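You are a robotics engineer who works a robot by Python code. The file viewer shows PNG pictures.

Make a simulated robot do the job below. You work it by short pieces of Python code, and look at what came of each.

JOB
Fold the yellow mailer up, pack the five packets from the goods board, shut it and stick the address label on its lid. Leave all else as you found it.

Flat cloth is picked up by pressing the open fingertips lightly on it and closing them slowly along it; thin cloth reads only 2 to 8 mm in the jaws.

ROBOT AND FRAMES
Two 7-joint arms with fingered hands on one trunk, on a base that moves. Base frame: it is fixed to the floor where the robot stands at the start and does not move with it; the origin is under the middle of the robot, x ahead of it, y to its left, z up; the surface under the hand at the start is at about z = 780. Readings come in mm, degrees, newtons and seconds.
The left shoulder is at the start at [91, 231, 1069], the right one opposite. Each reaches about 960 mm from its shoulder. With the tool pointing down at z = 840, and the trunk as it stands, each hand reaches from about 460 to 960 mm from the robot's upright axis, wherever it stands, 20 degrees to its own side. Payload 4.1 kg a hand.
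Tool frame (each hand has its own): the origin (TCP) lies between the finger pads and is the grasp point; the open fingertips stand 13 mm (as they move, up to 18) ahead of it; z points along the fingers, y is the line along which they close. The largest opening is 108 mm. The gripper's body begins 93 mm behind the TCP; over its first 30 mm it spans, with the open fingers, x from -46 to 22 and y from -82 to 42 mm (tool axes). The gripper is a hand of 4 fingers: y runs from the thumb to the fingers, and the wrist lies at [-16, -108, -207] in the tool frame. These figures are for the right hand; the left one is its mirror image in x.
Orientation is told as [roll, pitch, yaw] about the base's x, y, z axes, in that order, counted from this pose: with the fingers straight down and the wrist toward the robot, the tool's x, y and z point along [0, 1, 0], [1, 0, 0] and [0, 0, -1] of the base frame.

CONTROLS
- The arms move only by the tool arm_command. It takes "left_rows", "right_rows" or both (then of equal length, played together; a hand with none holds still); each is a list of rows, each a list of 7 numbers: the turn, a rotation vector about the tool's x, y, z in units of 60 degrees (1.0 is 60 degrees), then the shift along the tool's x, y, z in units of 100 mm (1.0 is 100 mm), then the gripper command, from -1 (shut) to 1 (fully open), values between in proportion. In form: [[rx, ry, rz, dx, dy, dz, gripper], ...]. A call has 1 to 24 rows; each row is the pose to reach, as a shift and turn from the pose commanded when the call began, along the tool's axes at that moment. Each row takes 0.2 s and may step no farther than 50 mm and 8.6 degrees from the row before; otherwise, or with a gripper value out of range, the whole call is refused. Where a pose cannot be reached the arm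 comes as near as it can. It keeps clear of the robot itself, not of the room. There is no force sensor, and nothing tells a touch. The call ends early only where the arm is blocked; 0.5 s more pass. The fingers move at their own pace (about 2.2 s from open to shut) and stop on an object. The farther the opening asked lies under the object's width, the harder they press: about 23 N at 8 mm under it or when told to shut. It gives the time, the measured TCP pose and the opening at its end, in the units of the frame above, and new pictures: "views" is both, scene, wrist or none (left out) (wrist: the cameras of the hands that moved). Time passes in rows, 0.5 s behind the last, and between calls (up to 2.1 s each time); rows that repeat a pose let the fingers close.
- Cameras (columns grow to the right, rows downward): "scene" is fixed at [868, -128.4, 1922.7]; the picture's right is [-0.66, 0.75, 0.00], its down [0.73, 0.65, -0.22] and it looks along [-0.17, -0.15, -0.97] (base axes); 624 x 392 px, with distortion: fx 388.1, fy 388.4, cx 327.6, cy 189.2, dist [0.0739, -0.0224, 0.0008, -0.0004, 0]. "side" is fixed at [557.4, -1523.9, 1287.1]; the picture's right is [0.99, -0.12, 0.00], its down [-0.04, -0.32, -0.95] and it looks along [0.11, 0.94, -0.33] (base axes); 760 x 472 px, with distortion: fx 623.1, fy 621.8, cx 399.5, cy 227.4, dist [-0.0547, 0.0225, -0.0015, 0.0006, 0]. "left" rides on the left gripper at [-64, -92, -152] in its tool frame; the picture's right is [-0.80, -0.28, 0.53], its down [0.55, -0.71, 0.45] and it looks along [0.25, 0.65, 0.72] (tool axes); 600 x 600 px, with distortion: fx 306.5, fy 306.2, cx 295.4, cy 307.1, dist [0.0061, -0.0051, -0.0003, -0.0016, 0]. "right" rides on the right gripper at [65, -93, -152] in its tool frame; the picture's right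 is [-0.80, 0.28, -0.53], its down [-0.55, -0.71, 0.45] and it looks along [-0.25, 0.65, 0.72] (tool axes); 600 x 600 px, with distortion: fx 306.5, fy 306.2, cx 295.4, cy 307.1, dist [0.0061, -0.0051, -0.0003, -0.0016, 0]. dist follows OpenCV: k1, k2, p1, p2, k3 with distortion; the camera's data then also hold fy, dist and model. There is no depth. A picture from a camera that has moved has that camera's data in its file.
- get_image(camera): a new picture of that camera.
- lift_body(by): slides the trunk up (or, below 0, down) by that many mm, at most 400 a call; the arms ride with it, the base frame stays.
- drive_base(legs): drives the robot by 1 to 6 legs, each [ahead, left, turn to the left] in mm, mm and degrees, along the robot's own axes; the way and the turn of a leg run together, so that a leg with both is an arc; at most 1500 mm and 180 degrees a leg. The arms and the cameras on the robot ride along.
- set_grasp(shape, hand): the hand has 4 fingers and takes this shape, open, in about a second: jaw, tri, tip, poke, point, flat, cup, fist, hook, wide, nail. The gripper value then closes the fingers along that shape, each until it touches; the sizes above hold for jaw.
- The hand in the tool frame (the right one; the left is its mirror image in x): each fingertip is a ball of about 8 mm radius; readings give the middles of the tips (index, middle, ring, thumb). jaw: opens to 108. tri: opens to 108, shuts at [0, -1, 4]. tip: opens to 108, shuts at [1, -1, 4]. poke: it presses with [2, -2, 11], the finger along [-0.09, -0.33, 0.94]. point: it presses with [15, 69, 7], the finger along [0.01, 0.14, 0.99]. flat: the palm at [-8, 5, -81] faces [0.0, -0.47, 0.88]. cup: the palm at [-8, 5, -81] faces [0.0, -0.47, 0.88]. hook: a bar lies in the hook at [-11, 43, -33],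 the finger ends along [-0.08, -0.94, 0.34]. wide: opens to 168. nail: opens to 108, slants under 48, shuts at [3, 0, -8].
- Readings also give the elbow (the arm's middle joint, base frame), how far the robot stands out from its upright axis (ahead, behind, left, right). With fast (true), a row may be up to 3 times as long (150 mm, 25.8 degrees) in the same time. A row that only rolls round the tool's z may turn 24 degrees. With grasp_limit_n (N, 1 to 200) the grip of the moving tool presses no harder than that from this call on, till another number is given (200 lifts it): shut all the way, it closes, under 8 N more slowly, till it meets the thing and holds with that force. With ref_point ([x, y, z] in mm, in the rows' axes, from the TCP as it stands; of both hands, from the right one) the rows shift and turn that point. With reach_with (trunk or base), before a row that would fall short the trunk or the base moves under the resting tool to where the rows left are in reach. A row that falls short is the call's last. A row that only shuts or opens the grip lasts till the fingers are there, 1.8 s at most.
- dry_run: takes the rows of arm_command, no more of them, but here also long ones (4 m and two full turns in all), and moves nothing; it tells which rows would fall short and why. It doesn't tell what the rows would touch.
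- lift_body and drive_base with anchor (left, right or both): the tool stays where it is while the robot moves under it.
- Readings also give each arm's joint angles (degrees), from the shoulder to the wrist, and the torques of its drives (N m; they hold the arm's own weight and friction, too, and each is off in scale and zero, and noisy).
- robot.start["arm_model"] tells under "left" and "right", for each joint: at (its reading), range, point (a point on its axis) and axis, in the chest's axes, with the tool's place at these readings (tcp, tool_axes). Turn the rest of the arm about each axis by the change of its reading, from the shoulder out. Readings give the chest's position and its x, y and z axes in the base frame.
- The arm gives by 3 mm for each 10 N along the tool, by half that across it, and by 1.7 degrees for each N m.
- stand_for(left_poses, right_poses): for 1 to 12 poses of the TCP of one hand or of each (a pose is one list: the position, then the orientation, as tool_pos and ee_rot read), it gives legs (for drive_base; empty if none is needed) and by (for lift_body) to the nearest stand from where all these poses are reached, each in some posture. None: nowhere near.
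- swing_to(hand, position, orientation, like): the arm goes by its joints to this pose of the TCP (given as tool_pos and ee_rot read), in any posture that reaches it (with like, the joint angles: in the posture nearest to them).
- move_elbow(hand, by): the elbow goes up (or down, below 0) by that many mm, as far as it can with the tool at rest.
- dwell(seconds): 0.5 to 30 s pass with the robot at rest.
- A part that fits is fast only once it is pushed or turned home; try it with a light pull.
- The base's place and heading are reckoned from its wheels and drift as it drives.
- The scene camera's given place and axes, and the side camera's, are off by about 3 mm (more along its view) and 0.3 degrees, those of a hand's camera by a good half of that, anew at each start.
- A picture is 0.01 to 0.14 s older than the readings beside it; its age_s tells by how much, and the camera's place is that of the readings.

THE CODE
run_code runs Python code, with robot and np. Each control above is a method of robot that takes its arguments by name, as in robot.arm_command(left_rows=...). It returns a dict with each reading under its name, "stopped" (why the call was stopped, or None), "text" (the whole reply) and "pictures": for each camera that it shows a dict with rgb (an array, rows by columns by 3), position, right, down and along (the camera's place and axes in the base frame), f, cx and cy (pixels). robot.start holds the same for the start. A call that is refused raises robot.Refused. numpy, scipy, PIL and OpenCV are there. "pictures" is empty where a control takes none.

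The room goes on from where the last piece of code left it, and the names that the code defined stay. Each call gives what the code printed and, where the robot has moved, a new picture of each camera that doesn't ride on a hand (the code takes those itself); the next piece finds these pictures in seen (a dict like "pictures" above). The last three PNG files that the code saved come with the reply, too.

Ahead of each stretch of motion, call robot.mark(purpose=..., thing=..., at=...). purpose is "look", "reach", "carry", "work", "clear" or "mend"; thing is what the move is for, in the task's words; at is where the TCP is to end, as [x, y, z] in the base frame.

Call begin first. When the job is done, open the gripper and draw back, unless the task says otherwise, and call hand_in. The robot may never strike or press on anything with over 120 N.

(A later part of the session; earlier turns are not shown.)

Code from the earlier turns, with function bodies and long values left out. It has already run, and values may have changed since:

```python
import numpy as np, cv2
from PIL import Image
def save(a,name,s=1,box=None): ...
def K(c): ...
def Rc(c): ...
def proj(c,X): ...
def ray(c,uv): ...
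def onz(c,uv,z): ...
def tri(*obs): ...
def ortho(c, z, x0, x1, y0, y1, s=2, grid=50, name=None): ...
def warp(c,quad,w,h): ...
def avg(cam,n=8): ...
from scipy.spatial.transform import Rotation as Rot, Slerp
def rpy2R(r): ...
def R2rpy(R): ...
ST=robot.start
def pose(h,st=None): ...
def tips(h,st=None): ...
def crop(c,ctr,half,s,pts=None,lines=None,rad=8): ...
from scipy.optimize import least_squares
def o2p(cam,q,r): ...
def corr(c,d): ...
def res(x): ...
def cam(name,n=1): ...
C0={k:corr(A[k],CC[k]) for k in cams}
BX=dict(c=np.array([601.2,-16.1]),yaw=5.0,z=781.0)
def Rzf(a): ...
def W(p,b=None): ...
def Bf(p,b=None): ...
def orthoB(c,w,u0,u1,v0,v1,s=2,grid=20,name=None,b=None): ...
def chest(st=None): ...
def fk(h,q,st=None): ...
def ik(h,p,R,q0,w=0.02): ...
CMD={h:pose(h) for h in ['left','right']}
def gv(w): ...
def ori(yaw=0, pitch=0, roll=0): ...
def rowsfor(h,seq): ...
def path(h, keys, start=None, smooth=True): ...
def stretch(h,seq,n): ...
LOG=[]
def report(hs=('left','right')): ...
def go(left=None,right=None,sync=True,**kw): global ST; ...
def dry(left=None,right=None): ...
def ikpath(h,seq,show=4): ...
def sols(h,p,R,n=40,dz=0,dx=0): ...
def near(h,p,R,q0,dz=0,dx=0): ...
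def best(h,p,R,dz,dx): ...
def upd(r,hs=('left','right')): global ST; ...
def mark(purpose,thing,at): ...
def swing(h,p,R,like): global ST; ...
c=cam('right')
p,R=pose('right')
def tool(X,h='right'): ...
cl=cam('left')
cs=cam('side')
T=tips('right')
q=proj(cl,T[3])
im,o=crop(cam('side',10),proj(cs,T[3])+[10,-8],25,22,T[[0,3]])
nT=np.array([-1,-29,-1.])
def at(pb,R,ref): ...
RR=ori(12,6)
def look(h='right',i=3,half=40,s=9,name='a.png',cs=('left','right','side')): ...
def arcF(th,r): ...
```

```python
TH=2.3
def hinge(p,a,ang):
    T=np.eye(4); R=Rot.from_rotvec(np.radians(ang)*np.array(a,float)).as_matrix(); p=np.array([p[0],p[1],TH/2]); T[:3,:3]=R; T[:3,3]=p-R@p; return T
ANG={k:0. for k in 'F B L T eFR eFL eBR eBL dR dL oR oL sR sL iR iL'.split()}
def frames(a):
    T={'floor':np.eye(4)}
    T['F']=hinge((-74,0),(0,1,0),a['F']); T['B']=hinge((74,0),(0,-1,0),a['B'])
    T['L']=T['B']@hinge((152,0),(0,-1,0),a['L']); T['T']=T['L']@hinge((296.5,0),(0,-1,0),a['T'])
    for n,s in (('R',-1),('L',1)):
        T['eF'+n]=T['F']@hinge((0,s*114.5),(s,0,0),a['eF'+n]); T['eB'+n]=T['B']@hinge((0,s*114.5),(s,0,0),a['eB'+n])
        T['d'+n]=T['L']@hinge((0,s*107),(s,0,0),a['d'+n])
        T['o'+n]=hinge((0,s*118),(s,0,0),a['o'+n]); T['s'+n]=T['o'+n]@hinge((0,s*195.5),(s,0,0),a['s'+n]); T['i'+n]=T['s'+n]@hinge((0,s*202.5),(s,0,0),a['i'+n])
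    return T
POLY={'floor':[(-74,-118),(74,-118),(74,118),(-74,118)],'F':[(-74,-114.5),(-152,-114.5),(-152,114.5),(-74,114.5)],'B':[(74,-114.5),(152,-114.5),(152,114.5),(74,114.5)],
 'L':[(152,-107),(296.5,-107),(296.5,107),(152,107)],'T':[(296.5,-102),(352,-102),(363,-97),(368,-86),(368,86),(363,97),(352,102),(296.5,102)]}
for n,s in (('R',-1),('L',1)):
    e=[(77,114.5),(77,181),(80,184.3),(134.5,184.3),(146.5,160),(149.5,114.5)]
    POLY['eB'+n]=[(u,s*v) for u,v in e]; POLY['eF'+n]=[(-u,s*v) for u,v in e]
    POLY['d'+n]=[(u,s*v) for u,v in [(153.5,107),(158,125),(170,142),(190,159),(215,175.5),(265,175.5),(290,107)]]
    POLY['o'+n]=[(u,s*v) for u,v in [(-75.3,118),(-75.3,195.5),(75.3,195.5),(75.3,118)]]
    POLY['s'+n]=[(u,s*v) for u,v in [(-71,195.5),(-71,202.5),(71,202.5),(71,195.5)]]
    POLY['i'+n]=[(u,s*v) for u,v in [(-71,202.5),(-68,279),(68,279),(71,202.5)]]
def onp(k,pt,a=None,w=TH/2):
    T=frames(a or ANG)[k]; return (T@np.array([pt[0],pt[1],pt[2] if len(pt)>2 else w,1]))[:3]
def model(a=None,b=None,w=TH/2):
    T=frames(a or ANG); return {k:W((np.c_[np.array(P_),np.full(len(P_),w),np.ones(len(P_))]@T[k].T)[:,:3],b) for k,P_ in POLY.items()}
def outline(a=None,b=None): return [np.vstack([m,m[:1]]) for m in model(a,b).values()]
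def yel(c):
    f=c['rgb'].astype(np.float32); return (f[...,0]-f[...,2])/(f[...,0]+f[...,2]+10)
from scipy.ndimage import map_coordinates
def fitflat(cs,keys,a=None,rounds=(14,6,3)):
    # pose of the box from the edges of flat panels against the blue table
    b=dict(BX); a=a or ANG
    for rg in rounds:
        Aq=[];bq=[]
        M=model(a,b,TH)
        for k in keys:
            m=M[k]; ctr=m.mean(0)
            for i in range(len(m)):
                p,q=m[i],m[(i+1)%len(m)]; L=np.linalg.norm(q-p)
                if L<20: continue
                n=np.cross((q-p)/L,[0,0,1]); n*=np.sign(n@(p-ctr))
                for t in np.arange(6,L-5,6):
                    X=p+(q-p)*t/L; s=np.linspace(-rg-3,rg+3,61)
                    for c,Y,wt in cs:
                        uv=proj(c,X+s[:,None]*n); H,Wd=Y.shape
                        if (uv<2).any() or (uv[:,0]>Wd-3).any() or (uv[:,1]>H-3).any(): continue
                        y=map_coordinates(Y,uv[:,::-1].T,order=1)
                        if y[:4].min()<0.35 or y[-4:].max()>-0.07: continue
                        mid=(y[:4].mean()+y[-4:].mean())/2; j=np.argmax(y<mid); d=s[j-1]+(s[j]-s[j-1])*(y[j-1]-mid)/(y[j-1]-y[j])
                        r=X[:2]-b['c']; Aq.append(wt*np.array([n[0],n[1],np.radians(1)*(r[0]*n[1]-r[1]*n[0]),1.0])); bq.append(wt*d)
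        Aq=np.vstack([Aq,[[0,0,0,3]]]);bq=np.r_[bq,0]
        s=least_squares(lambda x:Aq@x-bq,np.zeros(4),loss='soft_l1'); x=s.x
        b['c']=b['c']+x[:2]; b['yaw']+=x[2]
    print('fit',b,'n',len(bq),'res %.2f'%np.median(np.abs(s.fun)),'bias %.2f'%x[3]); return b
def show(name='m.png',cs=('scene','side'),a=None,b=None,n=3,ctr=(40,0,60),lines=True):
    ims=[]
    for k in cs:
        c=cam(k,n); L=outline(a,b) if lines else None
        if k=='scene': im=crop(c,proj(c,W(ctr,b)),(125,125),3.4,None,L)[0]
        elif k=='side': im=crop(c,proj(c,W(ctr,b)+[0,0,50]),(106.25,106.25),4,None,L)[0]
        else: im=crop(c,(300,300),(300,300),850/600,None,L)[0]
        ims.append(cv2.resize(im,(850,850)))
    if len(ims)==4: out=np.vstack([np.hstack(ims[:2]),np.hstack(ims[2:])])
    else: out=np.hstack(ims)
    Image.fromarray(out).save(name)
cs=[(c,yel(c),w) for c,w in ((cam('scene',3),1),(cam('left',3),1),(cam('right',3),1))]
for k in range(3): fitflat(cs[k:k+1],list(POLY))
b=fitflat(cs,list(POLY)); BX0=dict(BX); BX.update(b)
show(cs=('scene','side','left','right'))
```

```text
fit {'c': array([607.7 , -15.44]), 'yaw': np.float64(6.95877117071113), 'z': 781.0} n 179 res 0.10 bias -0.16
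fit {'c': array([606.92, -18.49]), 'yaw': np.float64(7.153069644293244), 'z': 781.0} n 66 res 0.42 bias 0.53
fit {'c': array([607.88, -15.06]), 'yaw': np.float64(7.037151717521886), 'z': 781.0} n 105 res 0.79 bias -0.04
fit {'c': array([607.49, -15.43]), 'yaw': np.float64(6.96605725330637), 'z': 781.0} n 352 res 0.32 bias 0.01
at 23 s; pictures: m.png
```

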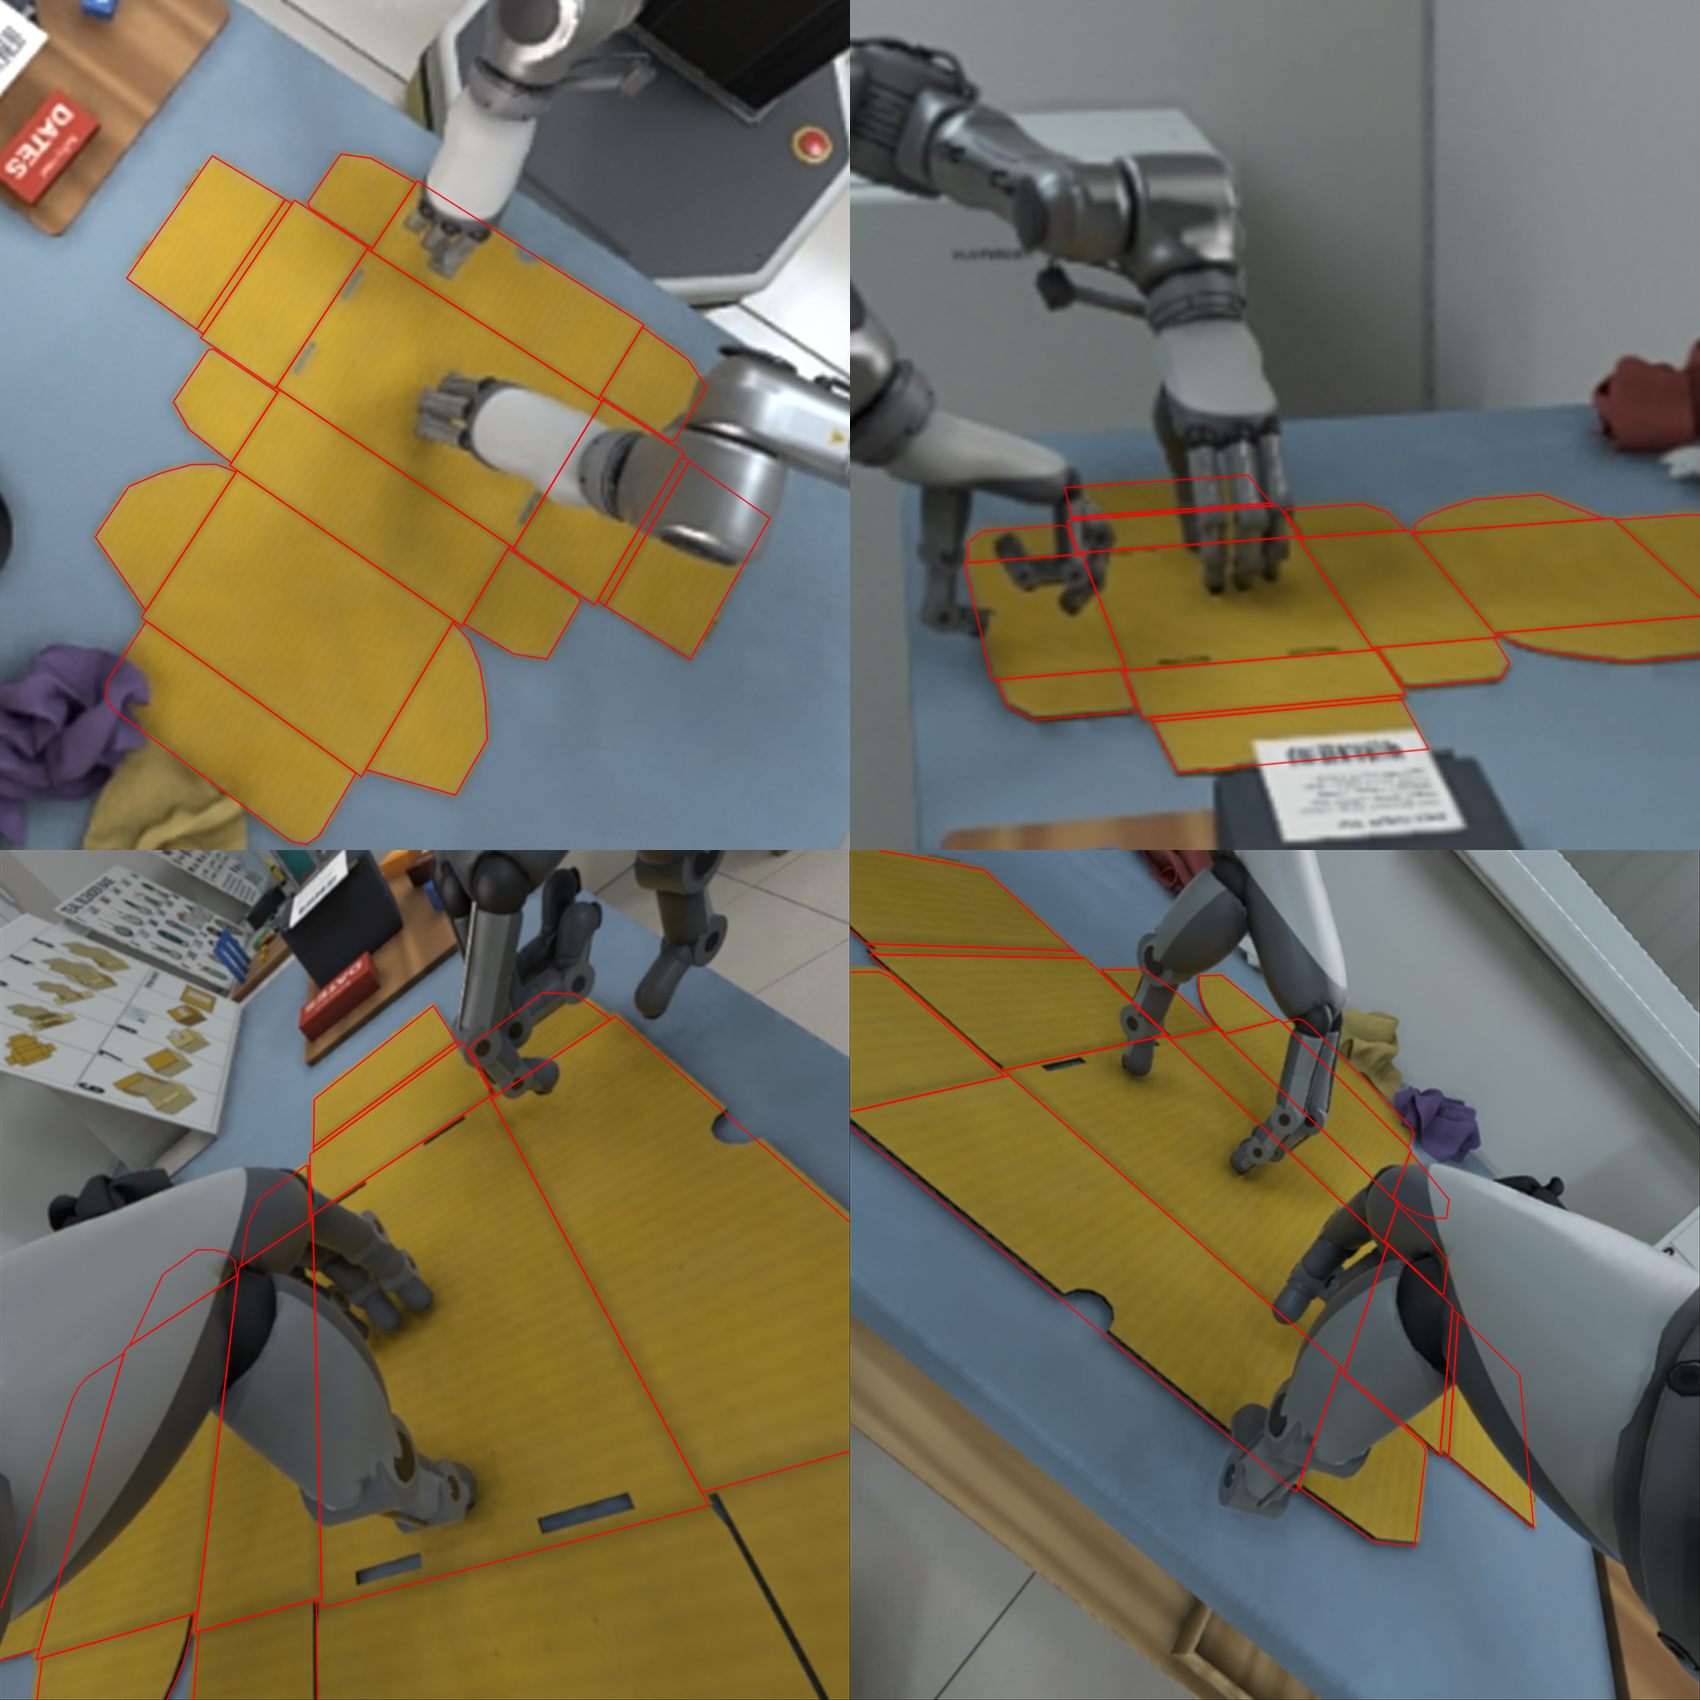

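```python
RL=ori(-55,-1.2)
mark('reach','yellow mailer',W([-29,41,11]))
sl=path('left',[(CMD['left'][0]+[0,0,14],None,None,7),(W([-24,42,26]),RL,1.0,12),(W([-29,41,20]),RL,1.0,5),(W([-29,41,10.8]),RL,1.0,4)])
sr=path('right',[(CMD['right'][0]+[0,0,40],None,None,20),(W([-40,-150,110]),ori(10),None,30),(W([150,-170,110]),ori(-10),None,30)])
print(len(sl),len(sr)); ikpath('right',sr)
go(left=sl,right=sr)
print(ST['left_fingertips'],ST['left_joint torques'],Bf(tips('left')))
upd(robot.set_grasp(shape='jaw',hand='right'),())
c=cam('right',3); save(c['rgb'],'r.png',1.5)
```

```text
10 13
0 [ 25.  40. -59. 136.   6. -85.  60.] err 0.0 elbow [ 250. -451.  907.]
4 [ 32.  44. -45. 132.  26. -86.  53.] err 0.0 elbow [ 288. -468.  951.]
8 [ 42.  41. -42. 114.  33. -85.  51.] err 0.0 elbow [ 342. -441.  982.]
12 [ 53.  32. -44.  87.  30. -80.  53.] err 0.0 elbow [ 402. -371. 1009.]
left box [-28.   40.3  14.7] err [ 1.  -0.7  3.9] rot err [-0.7 -0.5 -0.1] w 103.1 q [45.4, 38.0, -63.6, 115.1, 37.5, -63.0, 33.9]
right box [ 150.6 -170.5  109. ] err [ 0.6 -0.5 -1. ] rot err [0.2 0.3 0. ] w 44.2 q [54.6, 34.4, -47.2, 88.2, 32.6, -79.3, 55.7]
[[-9.1, 60.9, 3.6], [10.7, 62.4, 4.3], [27.5, 63.8, 0.2], [7.4, -61.7, 1.6]] [16.06, 4.26, 5.25, 2.59, -0.23, -0.18, -0.53] [[ -0.62 -14.79  10.69]
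 [ 16.47  -4.68   9.95]
 [ 31.07   3.77  14.01]
 [-57.28  95.15  13.52]]
at 27 s; pictures: scene, side, r.png
```

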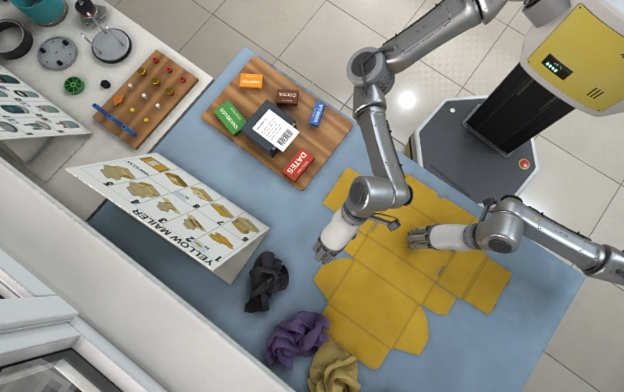

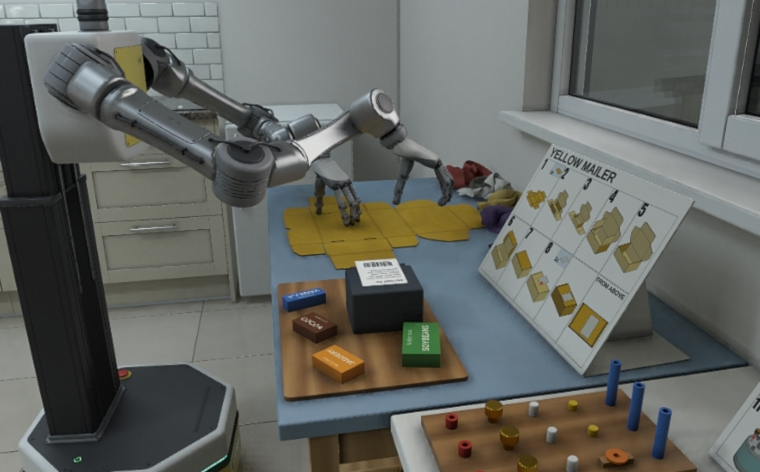

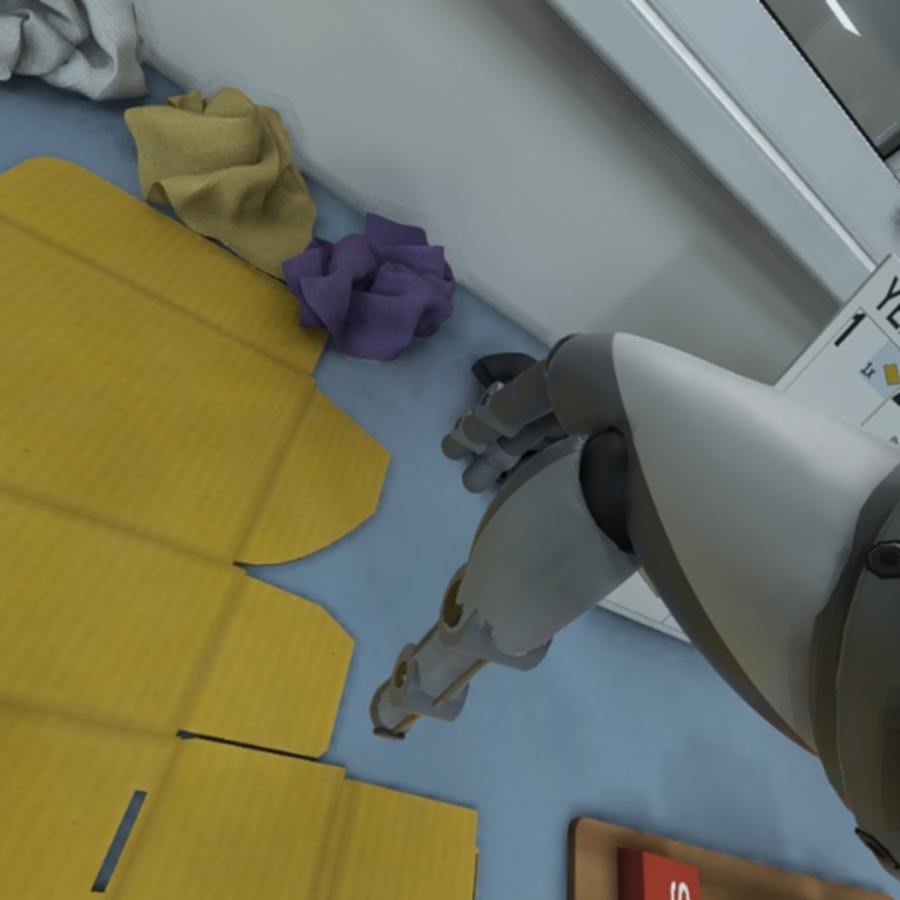

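```python
jT=np.array([-7,-61,1.5]); 
KP=[('front',at([-135,-70,-12],ori(20,32),jT),ori(20,32)),('front45',at([-135,-70,-12],ori(45,32),jT),ori(45,32)),('ears',W([0,-140,40]),ori(0)),('side',at([-52,-262,-12],ori(80,32),jT),ori(80,32)),('top',at([0,-60,150],ori(90,10),jT),ori(90,10)),
    ('dust',W([245,-130,25]),ori(-20,-10)),('lidup',W([0,-130,200]),ori(-10,20))]
for dx in (0,50,90):
    print('back',dx)
    for nm,p,R in KP:
        b=best('right',p,R,0,dx); print('   ',nm,None if b is None else ('%.0f'%b[0],b[1].round(0)))
```

```text
back 0
    front ('22', array([ 32.,  51., -80., 122., -34., -52.,  92.]))
    front45 ('23', array([ 22.,  51., -63., 121.,  -7., -21.,  53.]))
    ears ('29', array([ 32.,  35., -43., 115.,  21., -85.,  52.]))
    side ('44', array([ 26.,  49., -22.,  88., 120., -70., -75.]))
    top ('42', array([ 69.,  47., -61., 102., 109., -55., -38.]))
    dust ('16', array([ 80.,  10., -96.,  22.,  86., -52.,  49.]))
    lidup ('15', array([  37.,   30.,  -38.,  129.,    2., -100.,   56.]))
back 50
    front ('29', array([ 33.,  49., -75., 115., -29., -46.,  89.]))
    front45 ('29', array([ 27.,  50., -63., 115.,  -1., -18.,  50.]))
    ears ('36', array([ 51.,  47., -66., 107.,  31., -69.,  68.]))
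    side ('40', array([ 34.,  45., -24.,  76., 119., -75., -78.]))
    top ('51', array([ 72.,  43., -61.,  89., 113., -60., -46.]))
    dust ('-305', array([  81.,   10., -105.,   21.,   90.,  -42.,   53.]))
    lidup ('21', array([ 55.,  49., -61., 123.,  16., -87.,  82.]))
back 90
    front ('34', array([ 34.,  46., -71., 110., -25., -42.,  86.]))
    front45 ('35', array([ 32.,  48., -64., 109.,   5., -15.,  48.]))
    ears ('45', array([ 54.,  45., -67.,  99.,  34., -65.,  65.]))
    side ('36', array([ 41.,  41., -24.,  63., 118., -79., -82.]))
    top ('49', array([ 74.,  38., -59.,  77., 115., -64., -52.]))
    dust ('-576', array([  81.,   10., -111.,   21.,   89.,  -35.,   58.]))
    lidup ('29', array([ 58.,  48., -61., 115.,  17., -82.,  80.]))
at 27 s; pictures: none, as the robot has not moved
```

```python
BT=dict(BX0)  # table frame: front edge at u=-186
p,R=CMD['left']; c0=np.r_[BX['c'],0]; dR=Rzf(-2.0)
p2=dR@(p-c0)+c0+Rzf(5)@np.array([-25,0,0])
mark('work','yellow mailer',p2)
go(left=path('left',[(p2,dR@R,None,6)]))
def refit(keys=None,cams_=('scene',),rounds=(20,8,3)):
    cs=[(c,yel(c),1) for c in [cam(k,3) for k in cams_]]
    b=fitflat(cs,keys or list(POLY),rounds=rounds); BX.update(b); print('in table frame',Bf(np.r_[b['c'],781],BT)[:2],'edge at u=%.1f'%(-186-Bf(np.r_[b['c'],781],BT)[0]))
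BX['c']=BX['c']+(Rzf(5)@np.array([-22,0,0]))[:2]; BX['yaw']-=1
refit(); print(Bf(tips('left')))
```

```text
left box [-51.5  43.1  14. ] err [1.  0.3 3.2] rot err [-0.4 -0.7  0.1] w 103.2 q [44.1, 38.8, -64.3, 118.7, 36.1, -64.0, 34.1]
right box [ 150.6 -170.5  109. ] err [ 0.6 -0.5 -1. ] rot err [ 0.3 -0.   0.1] w 105.4 q [54.5, 34.4, -47.2, 88.4, 32.3, -79.2, 55.9]
fit {'c': array([607.53, -15.56]), 'yaw': np.float64(6.959919249516004), 'z': 781.0} n 167 res 0.11 bias -0.15
in table frame [ 6.35 -0.01] edge at u=-192.4
[[-25.9  -12.71   9.93]
 [ -9.31  -4.27   9.91]
 [  6.33   4.84  13.5 ]
 [-79.11  98.95  12.87]]
at 28 s; pictures: scene, side
```

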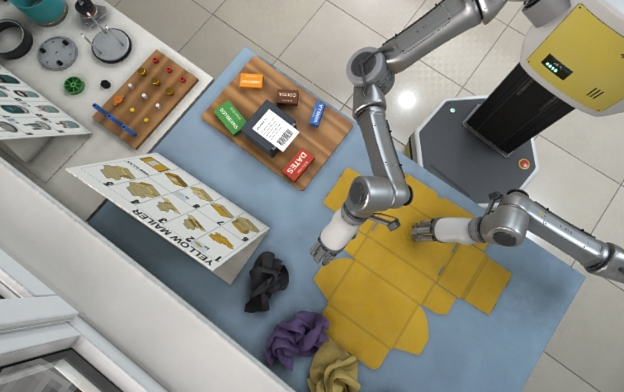

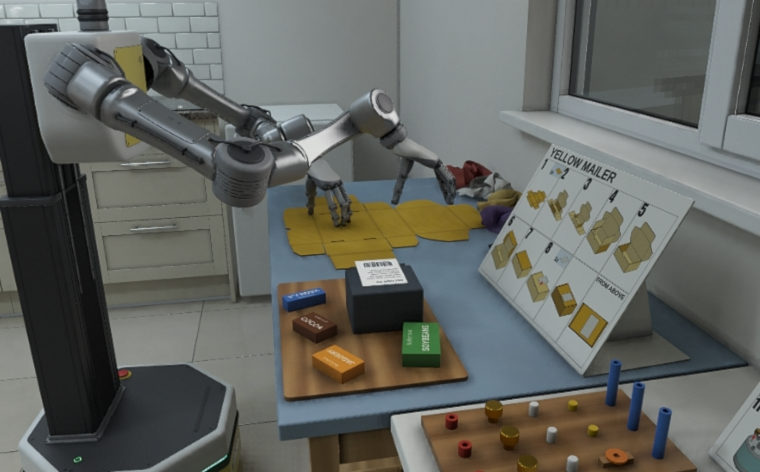

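```python
def WT(p): return W(p,BT)
def oriT(yaw=0,pitch=0,roll=0): return Rzf(BT['yaw']-BX['yaw'])@ori(yaw,pitch,roll)
iR=np.array([9,38,4.]); iL=np.array([-8.5,38,4.])
Rp=oriT(0,-6)
def atT(pb,R,ref): return WT(pb)-R@np.asarray(ref,float)
sl=path('left',[(CMD['left'][0]+[0,0,20],None,None,12),(atT([70,190,45],Rp,iL),oriT(-8,-6),gv(60),35),(atT([86,222,22],Rp,iL),Rp,gv(60),20),(atT([86,222,12],Rp,iL),Rp,gv(60),6),(atT([86,222,6],Rp,iL),Rp,gv(60),4)])
sr=path('right',[(atT([102,-222,22],Rp,iR),Rp,gv(60),14),(atT([102,-222,12],Rp,iR),Rp,gv(60),6),(atT([102,-222,6],Rp,iR),Rp,gv(60),4)])
print(len(sl),len(sr)); ikpath('left',sl,6); ikpath('right',sr,6)
mark('reach','yellow mailer',sr[-1][0])
go(left=sl,right=sr)
for h in ('left','right'): print(ST[h+'_fingertips'],Bf(tips(h),BT))
show(cs=('left','right'))
```

```text
14 14
0 [ 45.  39. -64. 119.  38. -65.  34.] err 0.0 elbow [358. 421. 975.]
6 [ 41.  46. -54. 119.  34. -80.  58.] err 0.0 elbow [331. 466. 986.]
12 [ 38.  47. -52. 112.  30. -82.  68.] err 0.0 elbow [313. 476. 977.]
13 [ 38.  46. -52. 112.  30. -82.  68.] err 0.0 elbow [312. 475. 975.]
0 [ 53.  35. -47.  90.  33. -79.  55.] err 0.0 elbow [ 399. -389. 1015.]
6 [ 45.  42. -46.  98.  36. -77.  51.] err 0.0 elbow [ 356. -438.  994.]
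12 [ 40.  45. -46. 100.  37. -73.  48.] err 0.0 elbow [ 326. -463.  982.]
13 [ 40.  45. -46. 100.  37. -73.  48.] err 0.0 elbow [ 325. -462.  980.]
left box [ 49.7 230.2  15.8] err [-0.4  1.3  1.8] rot err [ 0.2 -0.2 -0. ] w 59.8 q [37.9, 47.4, -52.4, 112.4, 29.6, -81.2, 68.4]
right box [  51.6 -234.4   14.9] err [ 1.3 -1.6  0.9] rot err [ 0.1 -0.1 -0.1] w 58.9 q [39.4, 44.9, -46.2, 100.7, 36.4, -72.8, 48.4]
[[-8.2, 37.4, 4.0], [10.1, 36.6, 4.1], [27.2, 38.8, 0.3], [3.2, -38.2, 3.2]] [[ 84.99 223.6    8.01]
 [ 84.19 241.9    8.06]
 [ 86.77 258.98  11.68]
 [  9.86 234.99  16.49]]
[[9.5, 36.9, 4.3], [-10.2, 37.5, 4.2], [-27.6, 37.6, 0.8], [-3.9, -37.8, 2.6]] [[ 102.27 -223.09    6.85]
 [ 102.83 -242.79    6.85]
 [ 103.25 -260.2    10.19]
 [  28.11 -236.37   16.19]]
at 31 s; pictures: scene, side, m.png
```

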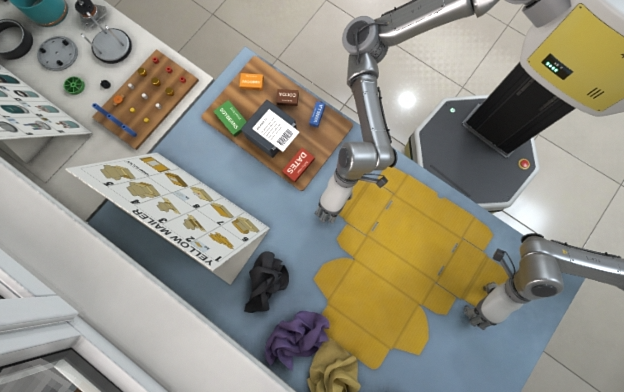

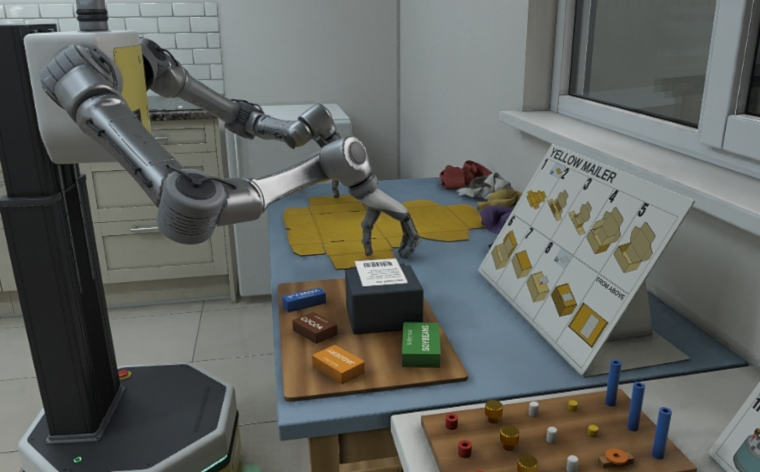

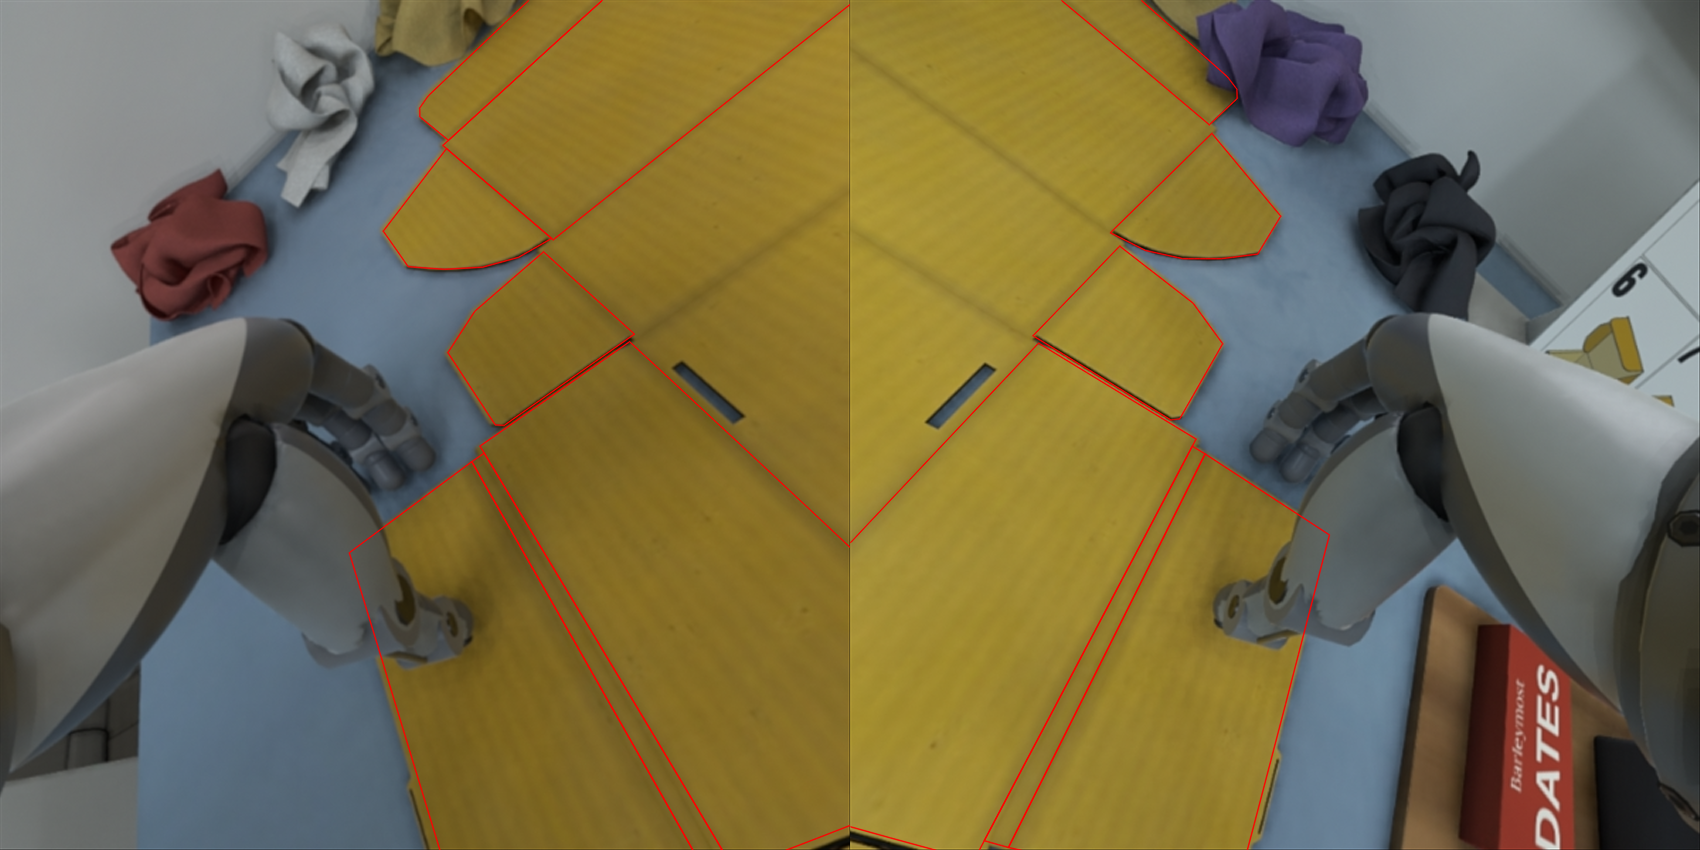

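```python
sl=path('left',[(atT([58,222,6],Rp,iL),Rp,None,5)]); sr=path('right',[(atT([94,-222,5.2],Rp,iR),Rp,None,6),(atT([58,-222,5.2],Rp,iR),Rp,None,7)])
mark('work','yellow mailer',sr[-1][0])
go(left=sl,right=sr)
for h in ('left','right'): print(ST[h+'_fingertips'],Bf(tips(h),BT))
BX['c']=BX['c']+(Rzf(5)@np.array([-20,0,0]))[:2]; BX['yaw']-=1.5
refit(); show(cs=('left','right'))
```

```text
left box [ 22.5 231.3  15.2] err [0.3 1.5 1.2] rot err [ 0.1 -0.2 -0. ] w 60.3 q [35.5, 48.5, -52.4, 117.4, 27.9, -83.3, 70.4]
right box [   9.  -231.7   15.9] err [ 2.6 -0.4  2.7] rot err [ 0.1 -0.4 -0. ] w 58.7 q [34.6, 47.7, -45.2, 109.4, 33.9, -75.2, 51.6]
[[-8.4, 38.0, 3.7], [10.1, 36.6, 4.1], [27.2, 38.8, 0.3], [3.2, -38.2, 3.2]] [[ 58.33 223.57   7.66]
 [ 56.9  242.07   7.44]
 [ 59.47 259.16  11.03]
 [-17.43 235.17  15.88]]
[[8.4, 35.1, 4.2], [-10.1, 37.6, 3.5], [-27.6, 37.6, 0.8], [-3.9, -37.8, 2.6]] [[  57.75 -222.9     8.31]
 [  60.31 -241.4     8.73]
 [  60.57 -258.9    11.39]
 [ -14.65 -235.2    16.99]]
fit {'c': array([584.24, -15.11]), 'yaw': np.float64(5.010436072127626), 'z': 781.0} n 189 res 0.10 bias -0.09
in table frame [-16.81   2.46] edge at u=-169.2
at 33 s; pictures: scene, side, m.png
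```

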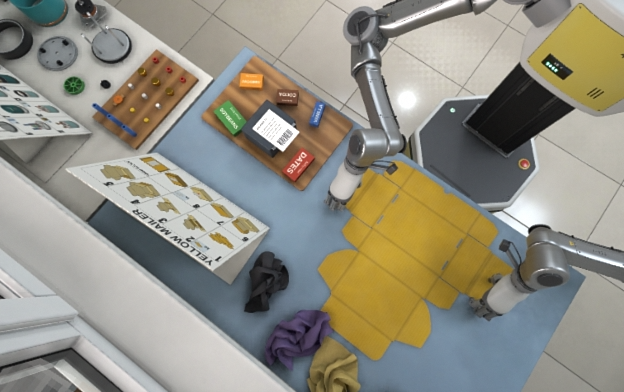

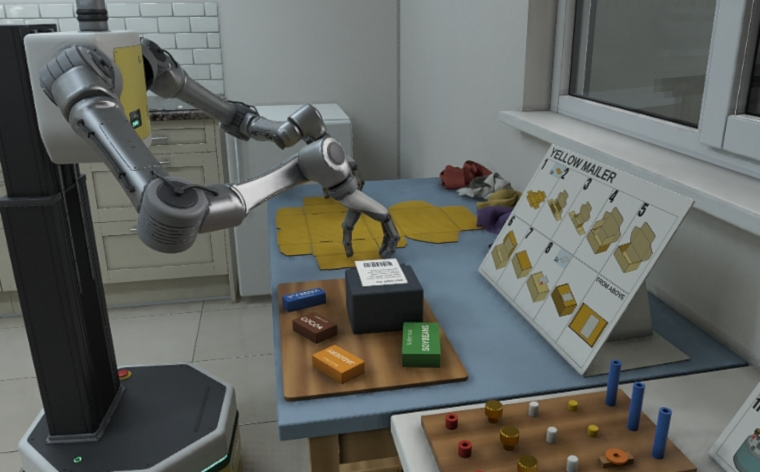

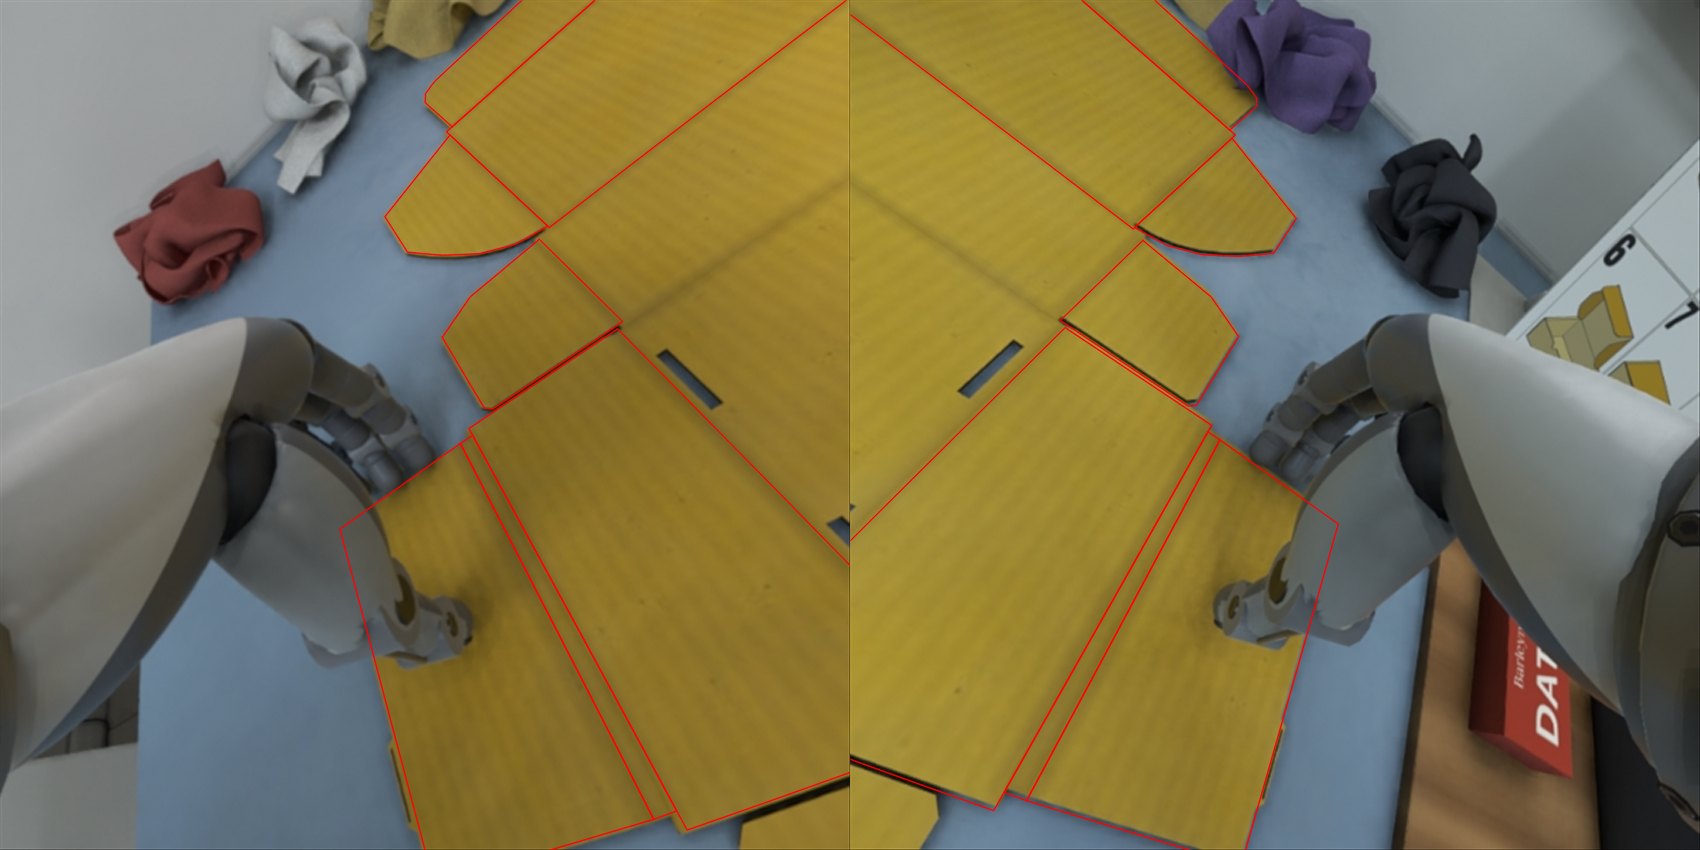

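```python
mark('work','yellow mailer',CMD['right'][0]+[-137,0,0])
old={h:(pose(h),CMD[h]) for h in CMD}; b0=np.array(ST['robot x, y, heading'])
r=robot.drive_base(legs=[[-137,0,0]]); ST=r; LOG.append(r); print(r['stopped'],r['robot x, y, heading'],r['chest position'])
def ride(b0,b1):
    dR=Rzf(b1[2]-b0[2])
    for h in CMD: p,R=CMD[h]; CMD[h]=(dR@(p-np.r_[b0[:2],0])+np.r_[b1[:2],0],dR@R)
ride(b0,np.array(ST['robot x, y, heading'])); report()
BX['c']=BX['c']+[-137,0]
refit(); show(cs=('scene','side','left','right'))
for k in ('left','right'):
    c=cam(k,3); fitflat([(c,yel(c),1)],list(POLY))
```

```text
None [-136.1, 3.3, 0.0] [-132.8, -0.1, 1173.3]
left box [-97.9 240.2  17. ] err [-5.4 -5.7  3. ] rot err [ 0.2 -0.3 -0.2] w 61.0 q [35.6, 48.4, -52.4, 117.2, 27.9, -83.3, 70.3]
right box [ -99.1 -222.4   15.1] err [-7.3 -6.8  1.9] rot err [ 0.2 -0.3 -0.2] w 59.0 q [34.6, 47.7, -45.2, 109.3, 34.1, -75.2, 51.6]
fit {'c': array([447.28, -16.23]), 'yaw': np.float64(4.58282451423294), 'z': 781.0} n 123 res 0.13 bias -0.17
in table frame [-153.34   13.28] edge at u=-32.7
fit {'c': array([444.55, -18.73]), 'yaw': np.float64(4.511942693121942), 'z': 781.0} n 76 res 0.38 bias 1.61
fit {'c': array([447.27, -15.2 ]), 'yaw': np.float64(4.562917696507467), 'z': 781.0} n 74 res 0.25 bias 1.88
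at 35 s; pictures: scene, side, m.png
```

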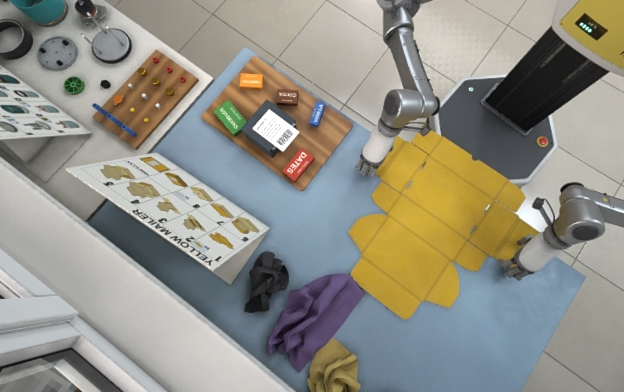

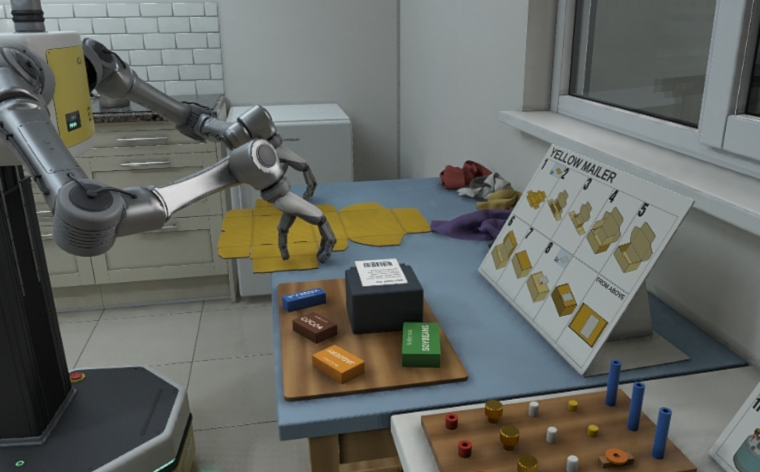

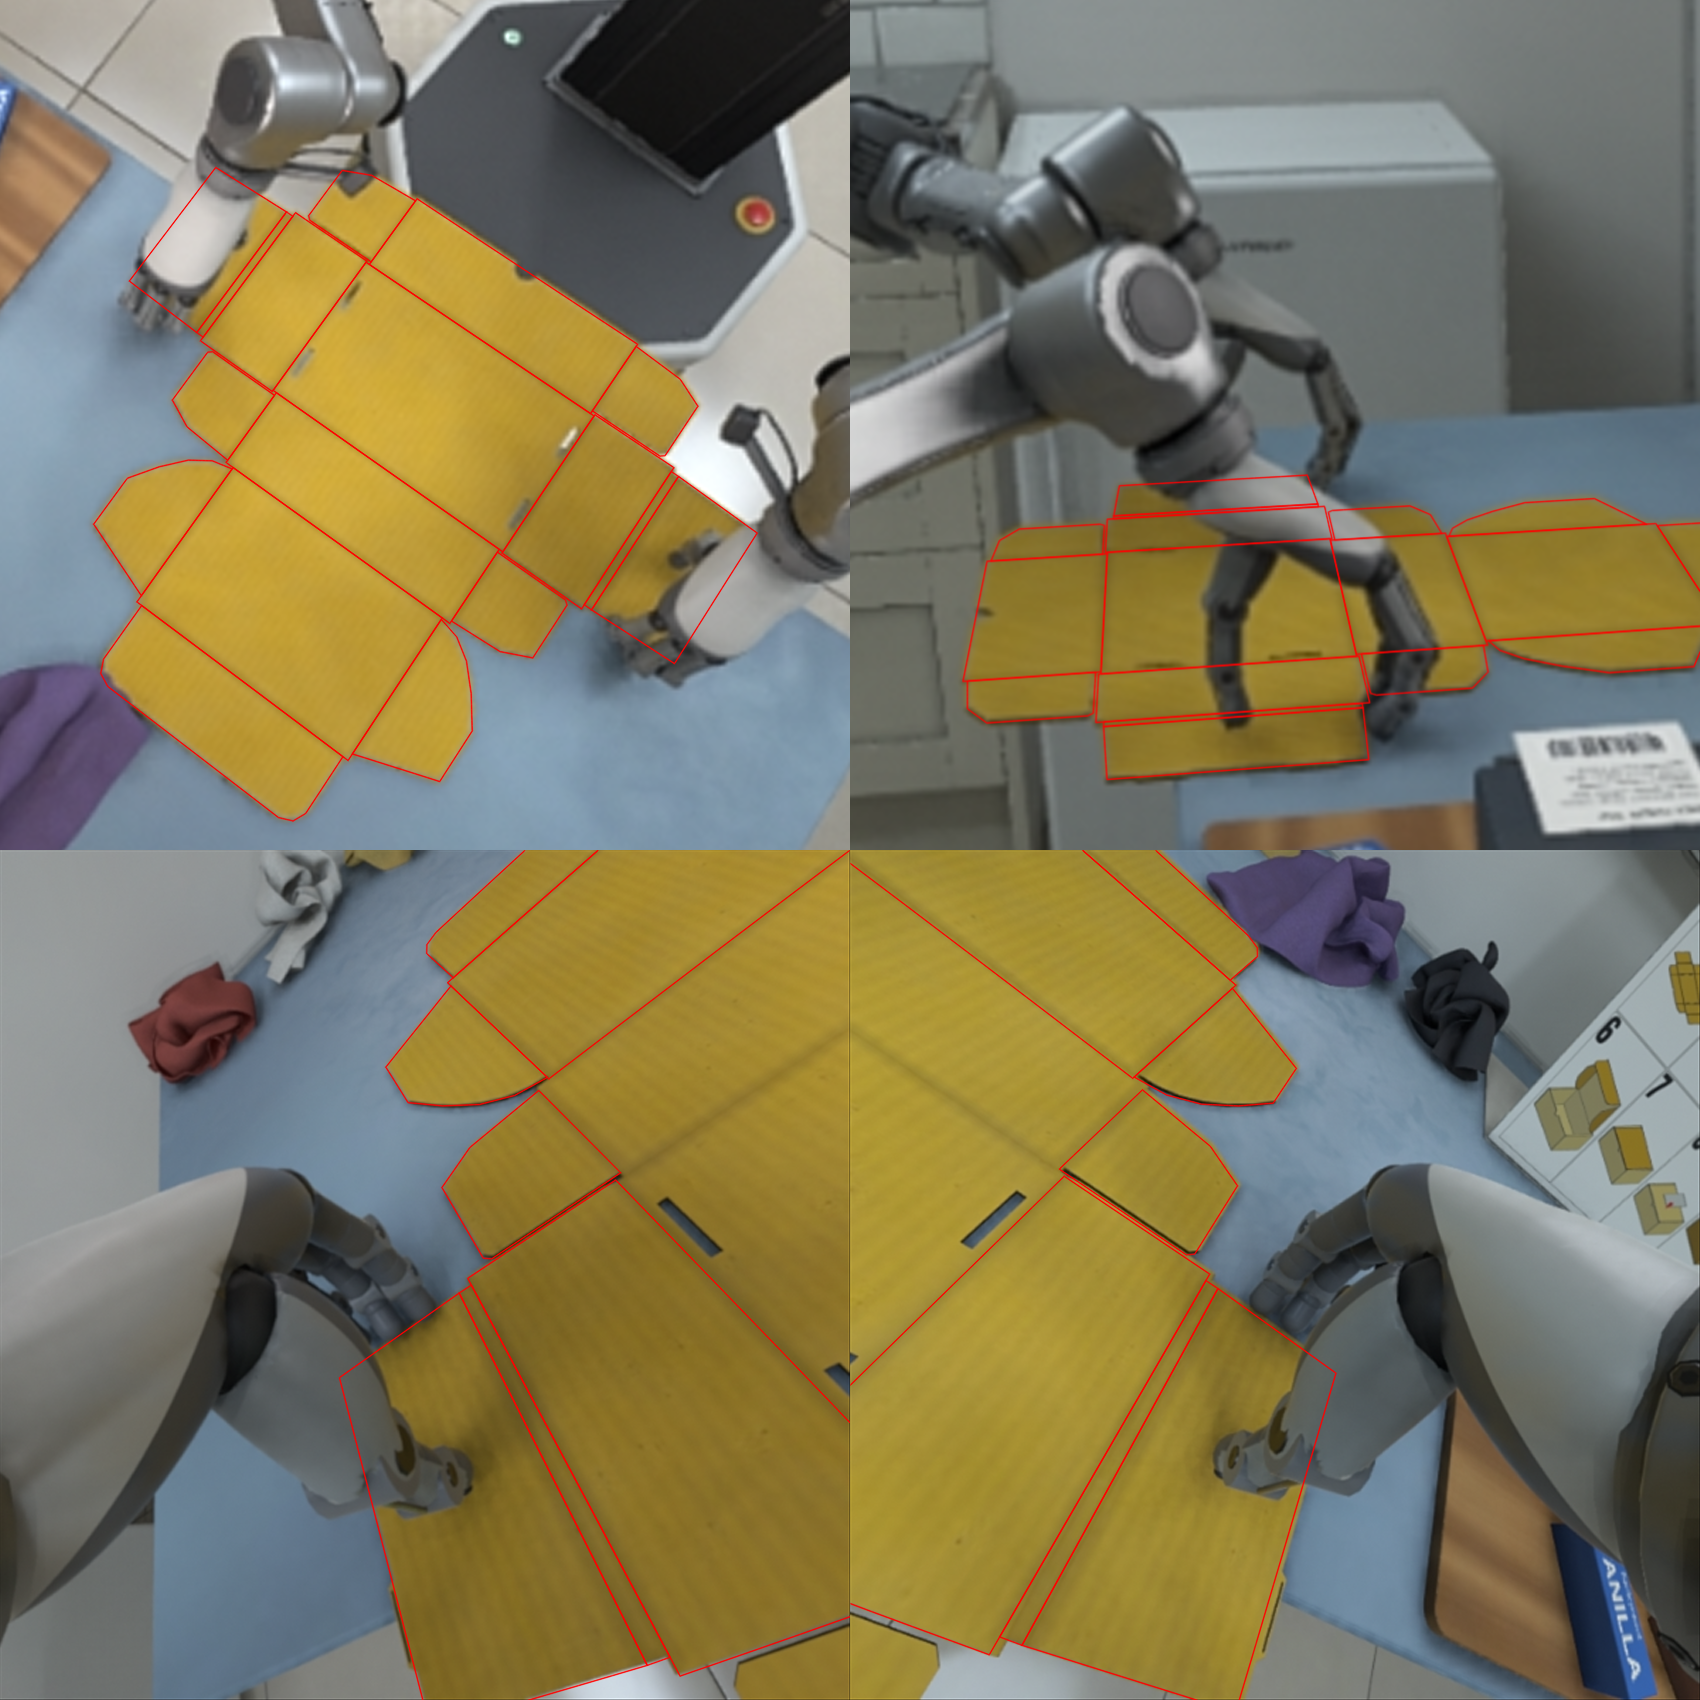

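```python
for h in CMD: CMD[h]=(old[h][1][0]+[-136.5,-0.3,0],Rzf(-0.15)@old[h][1][1])
report()
cS=cam('scene',5)
a=orthoB(C0['scene'],15,140,560,-260,120,2,grid=40,b=BT); b=orthoB(cS,15,140,560,-260,120,2,grid=40,b=BT)
Image.fromarray(np.hstack([a,b])).save('a.png')
c=cam('right',5); X=W([368,-70,3]); im1=crop(c,proj(c,X)+[20,10],(80,60),6)[0]
c=cam('side',8); im2=crop(c,proj(c,X)+[25,0],(60,45),8)[0]
Image.fromarray(np.hstack([im1,im2])).save('b.png')
def purple(c):
    f=c['rgb'].astype(float); m=(f[...,2]>f[...,1]*1.18)&(f[...,0]>f[...,1]*1.05)&(f[...,2]>35)
    n,lab,st,ce=cv2.connectedComponentsWithStats(m.astype(np.uint8)); k=1+np.argmax(st[1:,4]); return Bf(onz(c,tuple(ce[k]),800),BT),st[k,4]
print(purple(C0['scene']),purple(cS))
```

```text
left box [ 36.9 229.6  17. ] err [0.6 0.5 3. ] rot err [ 0.2 -0.3  0. ] w 61.0 q [35.6, 48.4, -52.4, 117.2, 27.9, -83.3, 70.3]
right box [  39.1 -232.9   15.1] err [-0.5 -0.5  1.9] rot err [ 0.2 -0.3  0. ] w 59.0 q [34.6, 47.7, -45.2, 109.3, 34.1, -75.2, 51.6]
(array([ 427.51, -112.26,   19.  ]), np.int32(2138)) (array([ 355.21, -103.41,   19.  ]), np.int32(4900))
at 35 s; pictures: a.png, b.png
```

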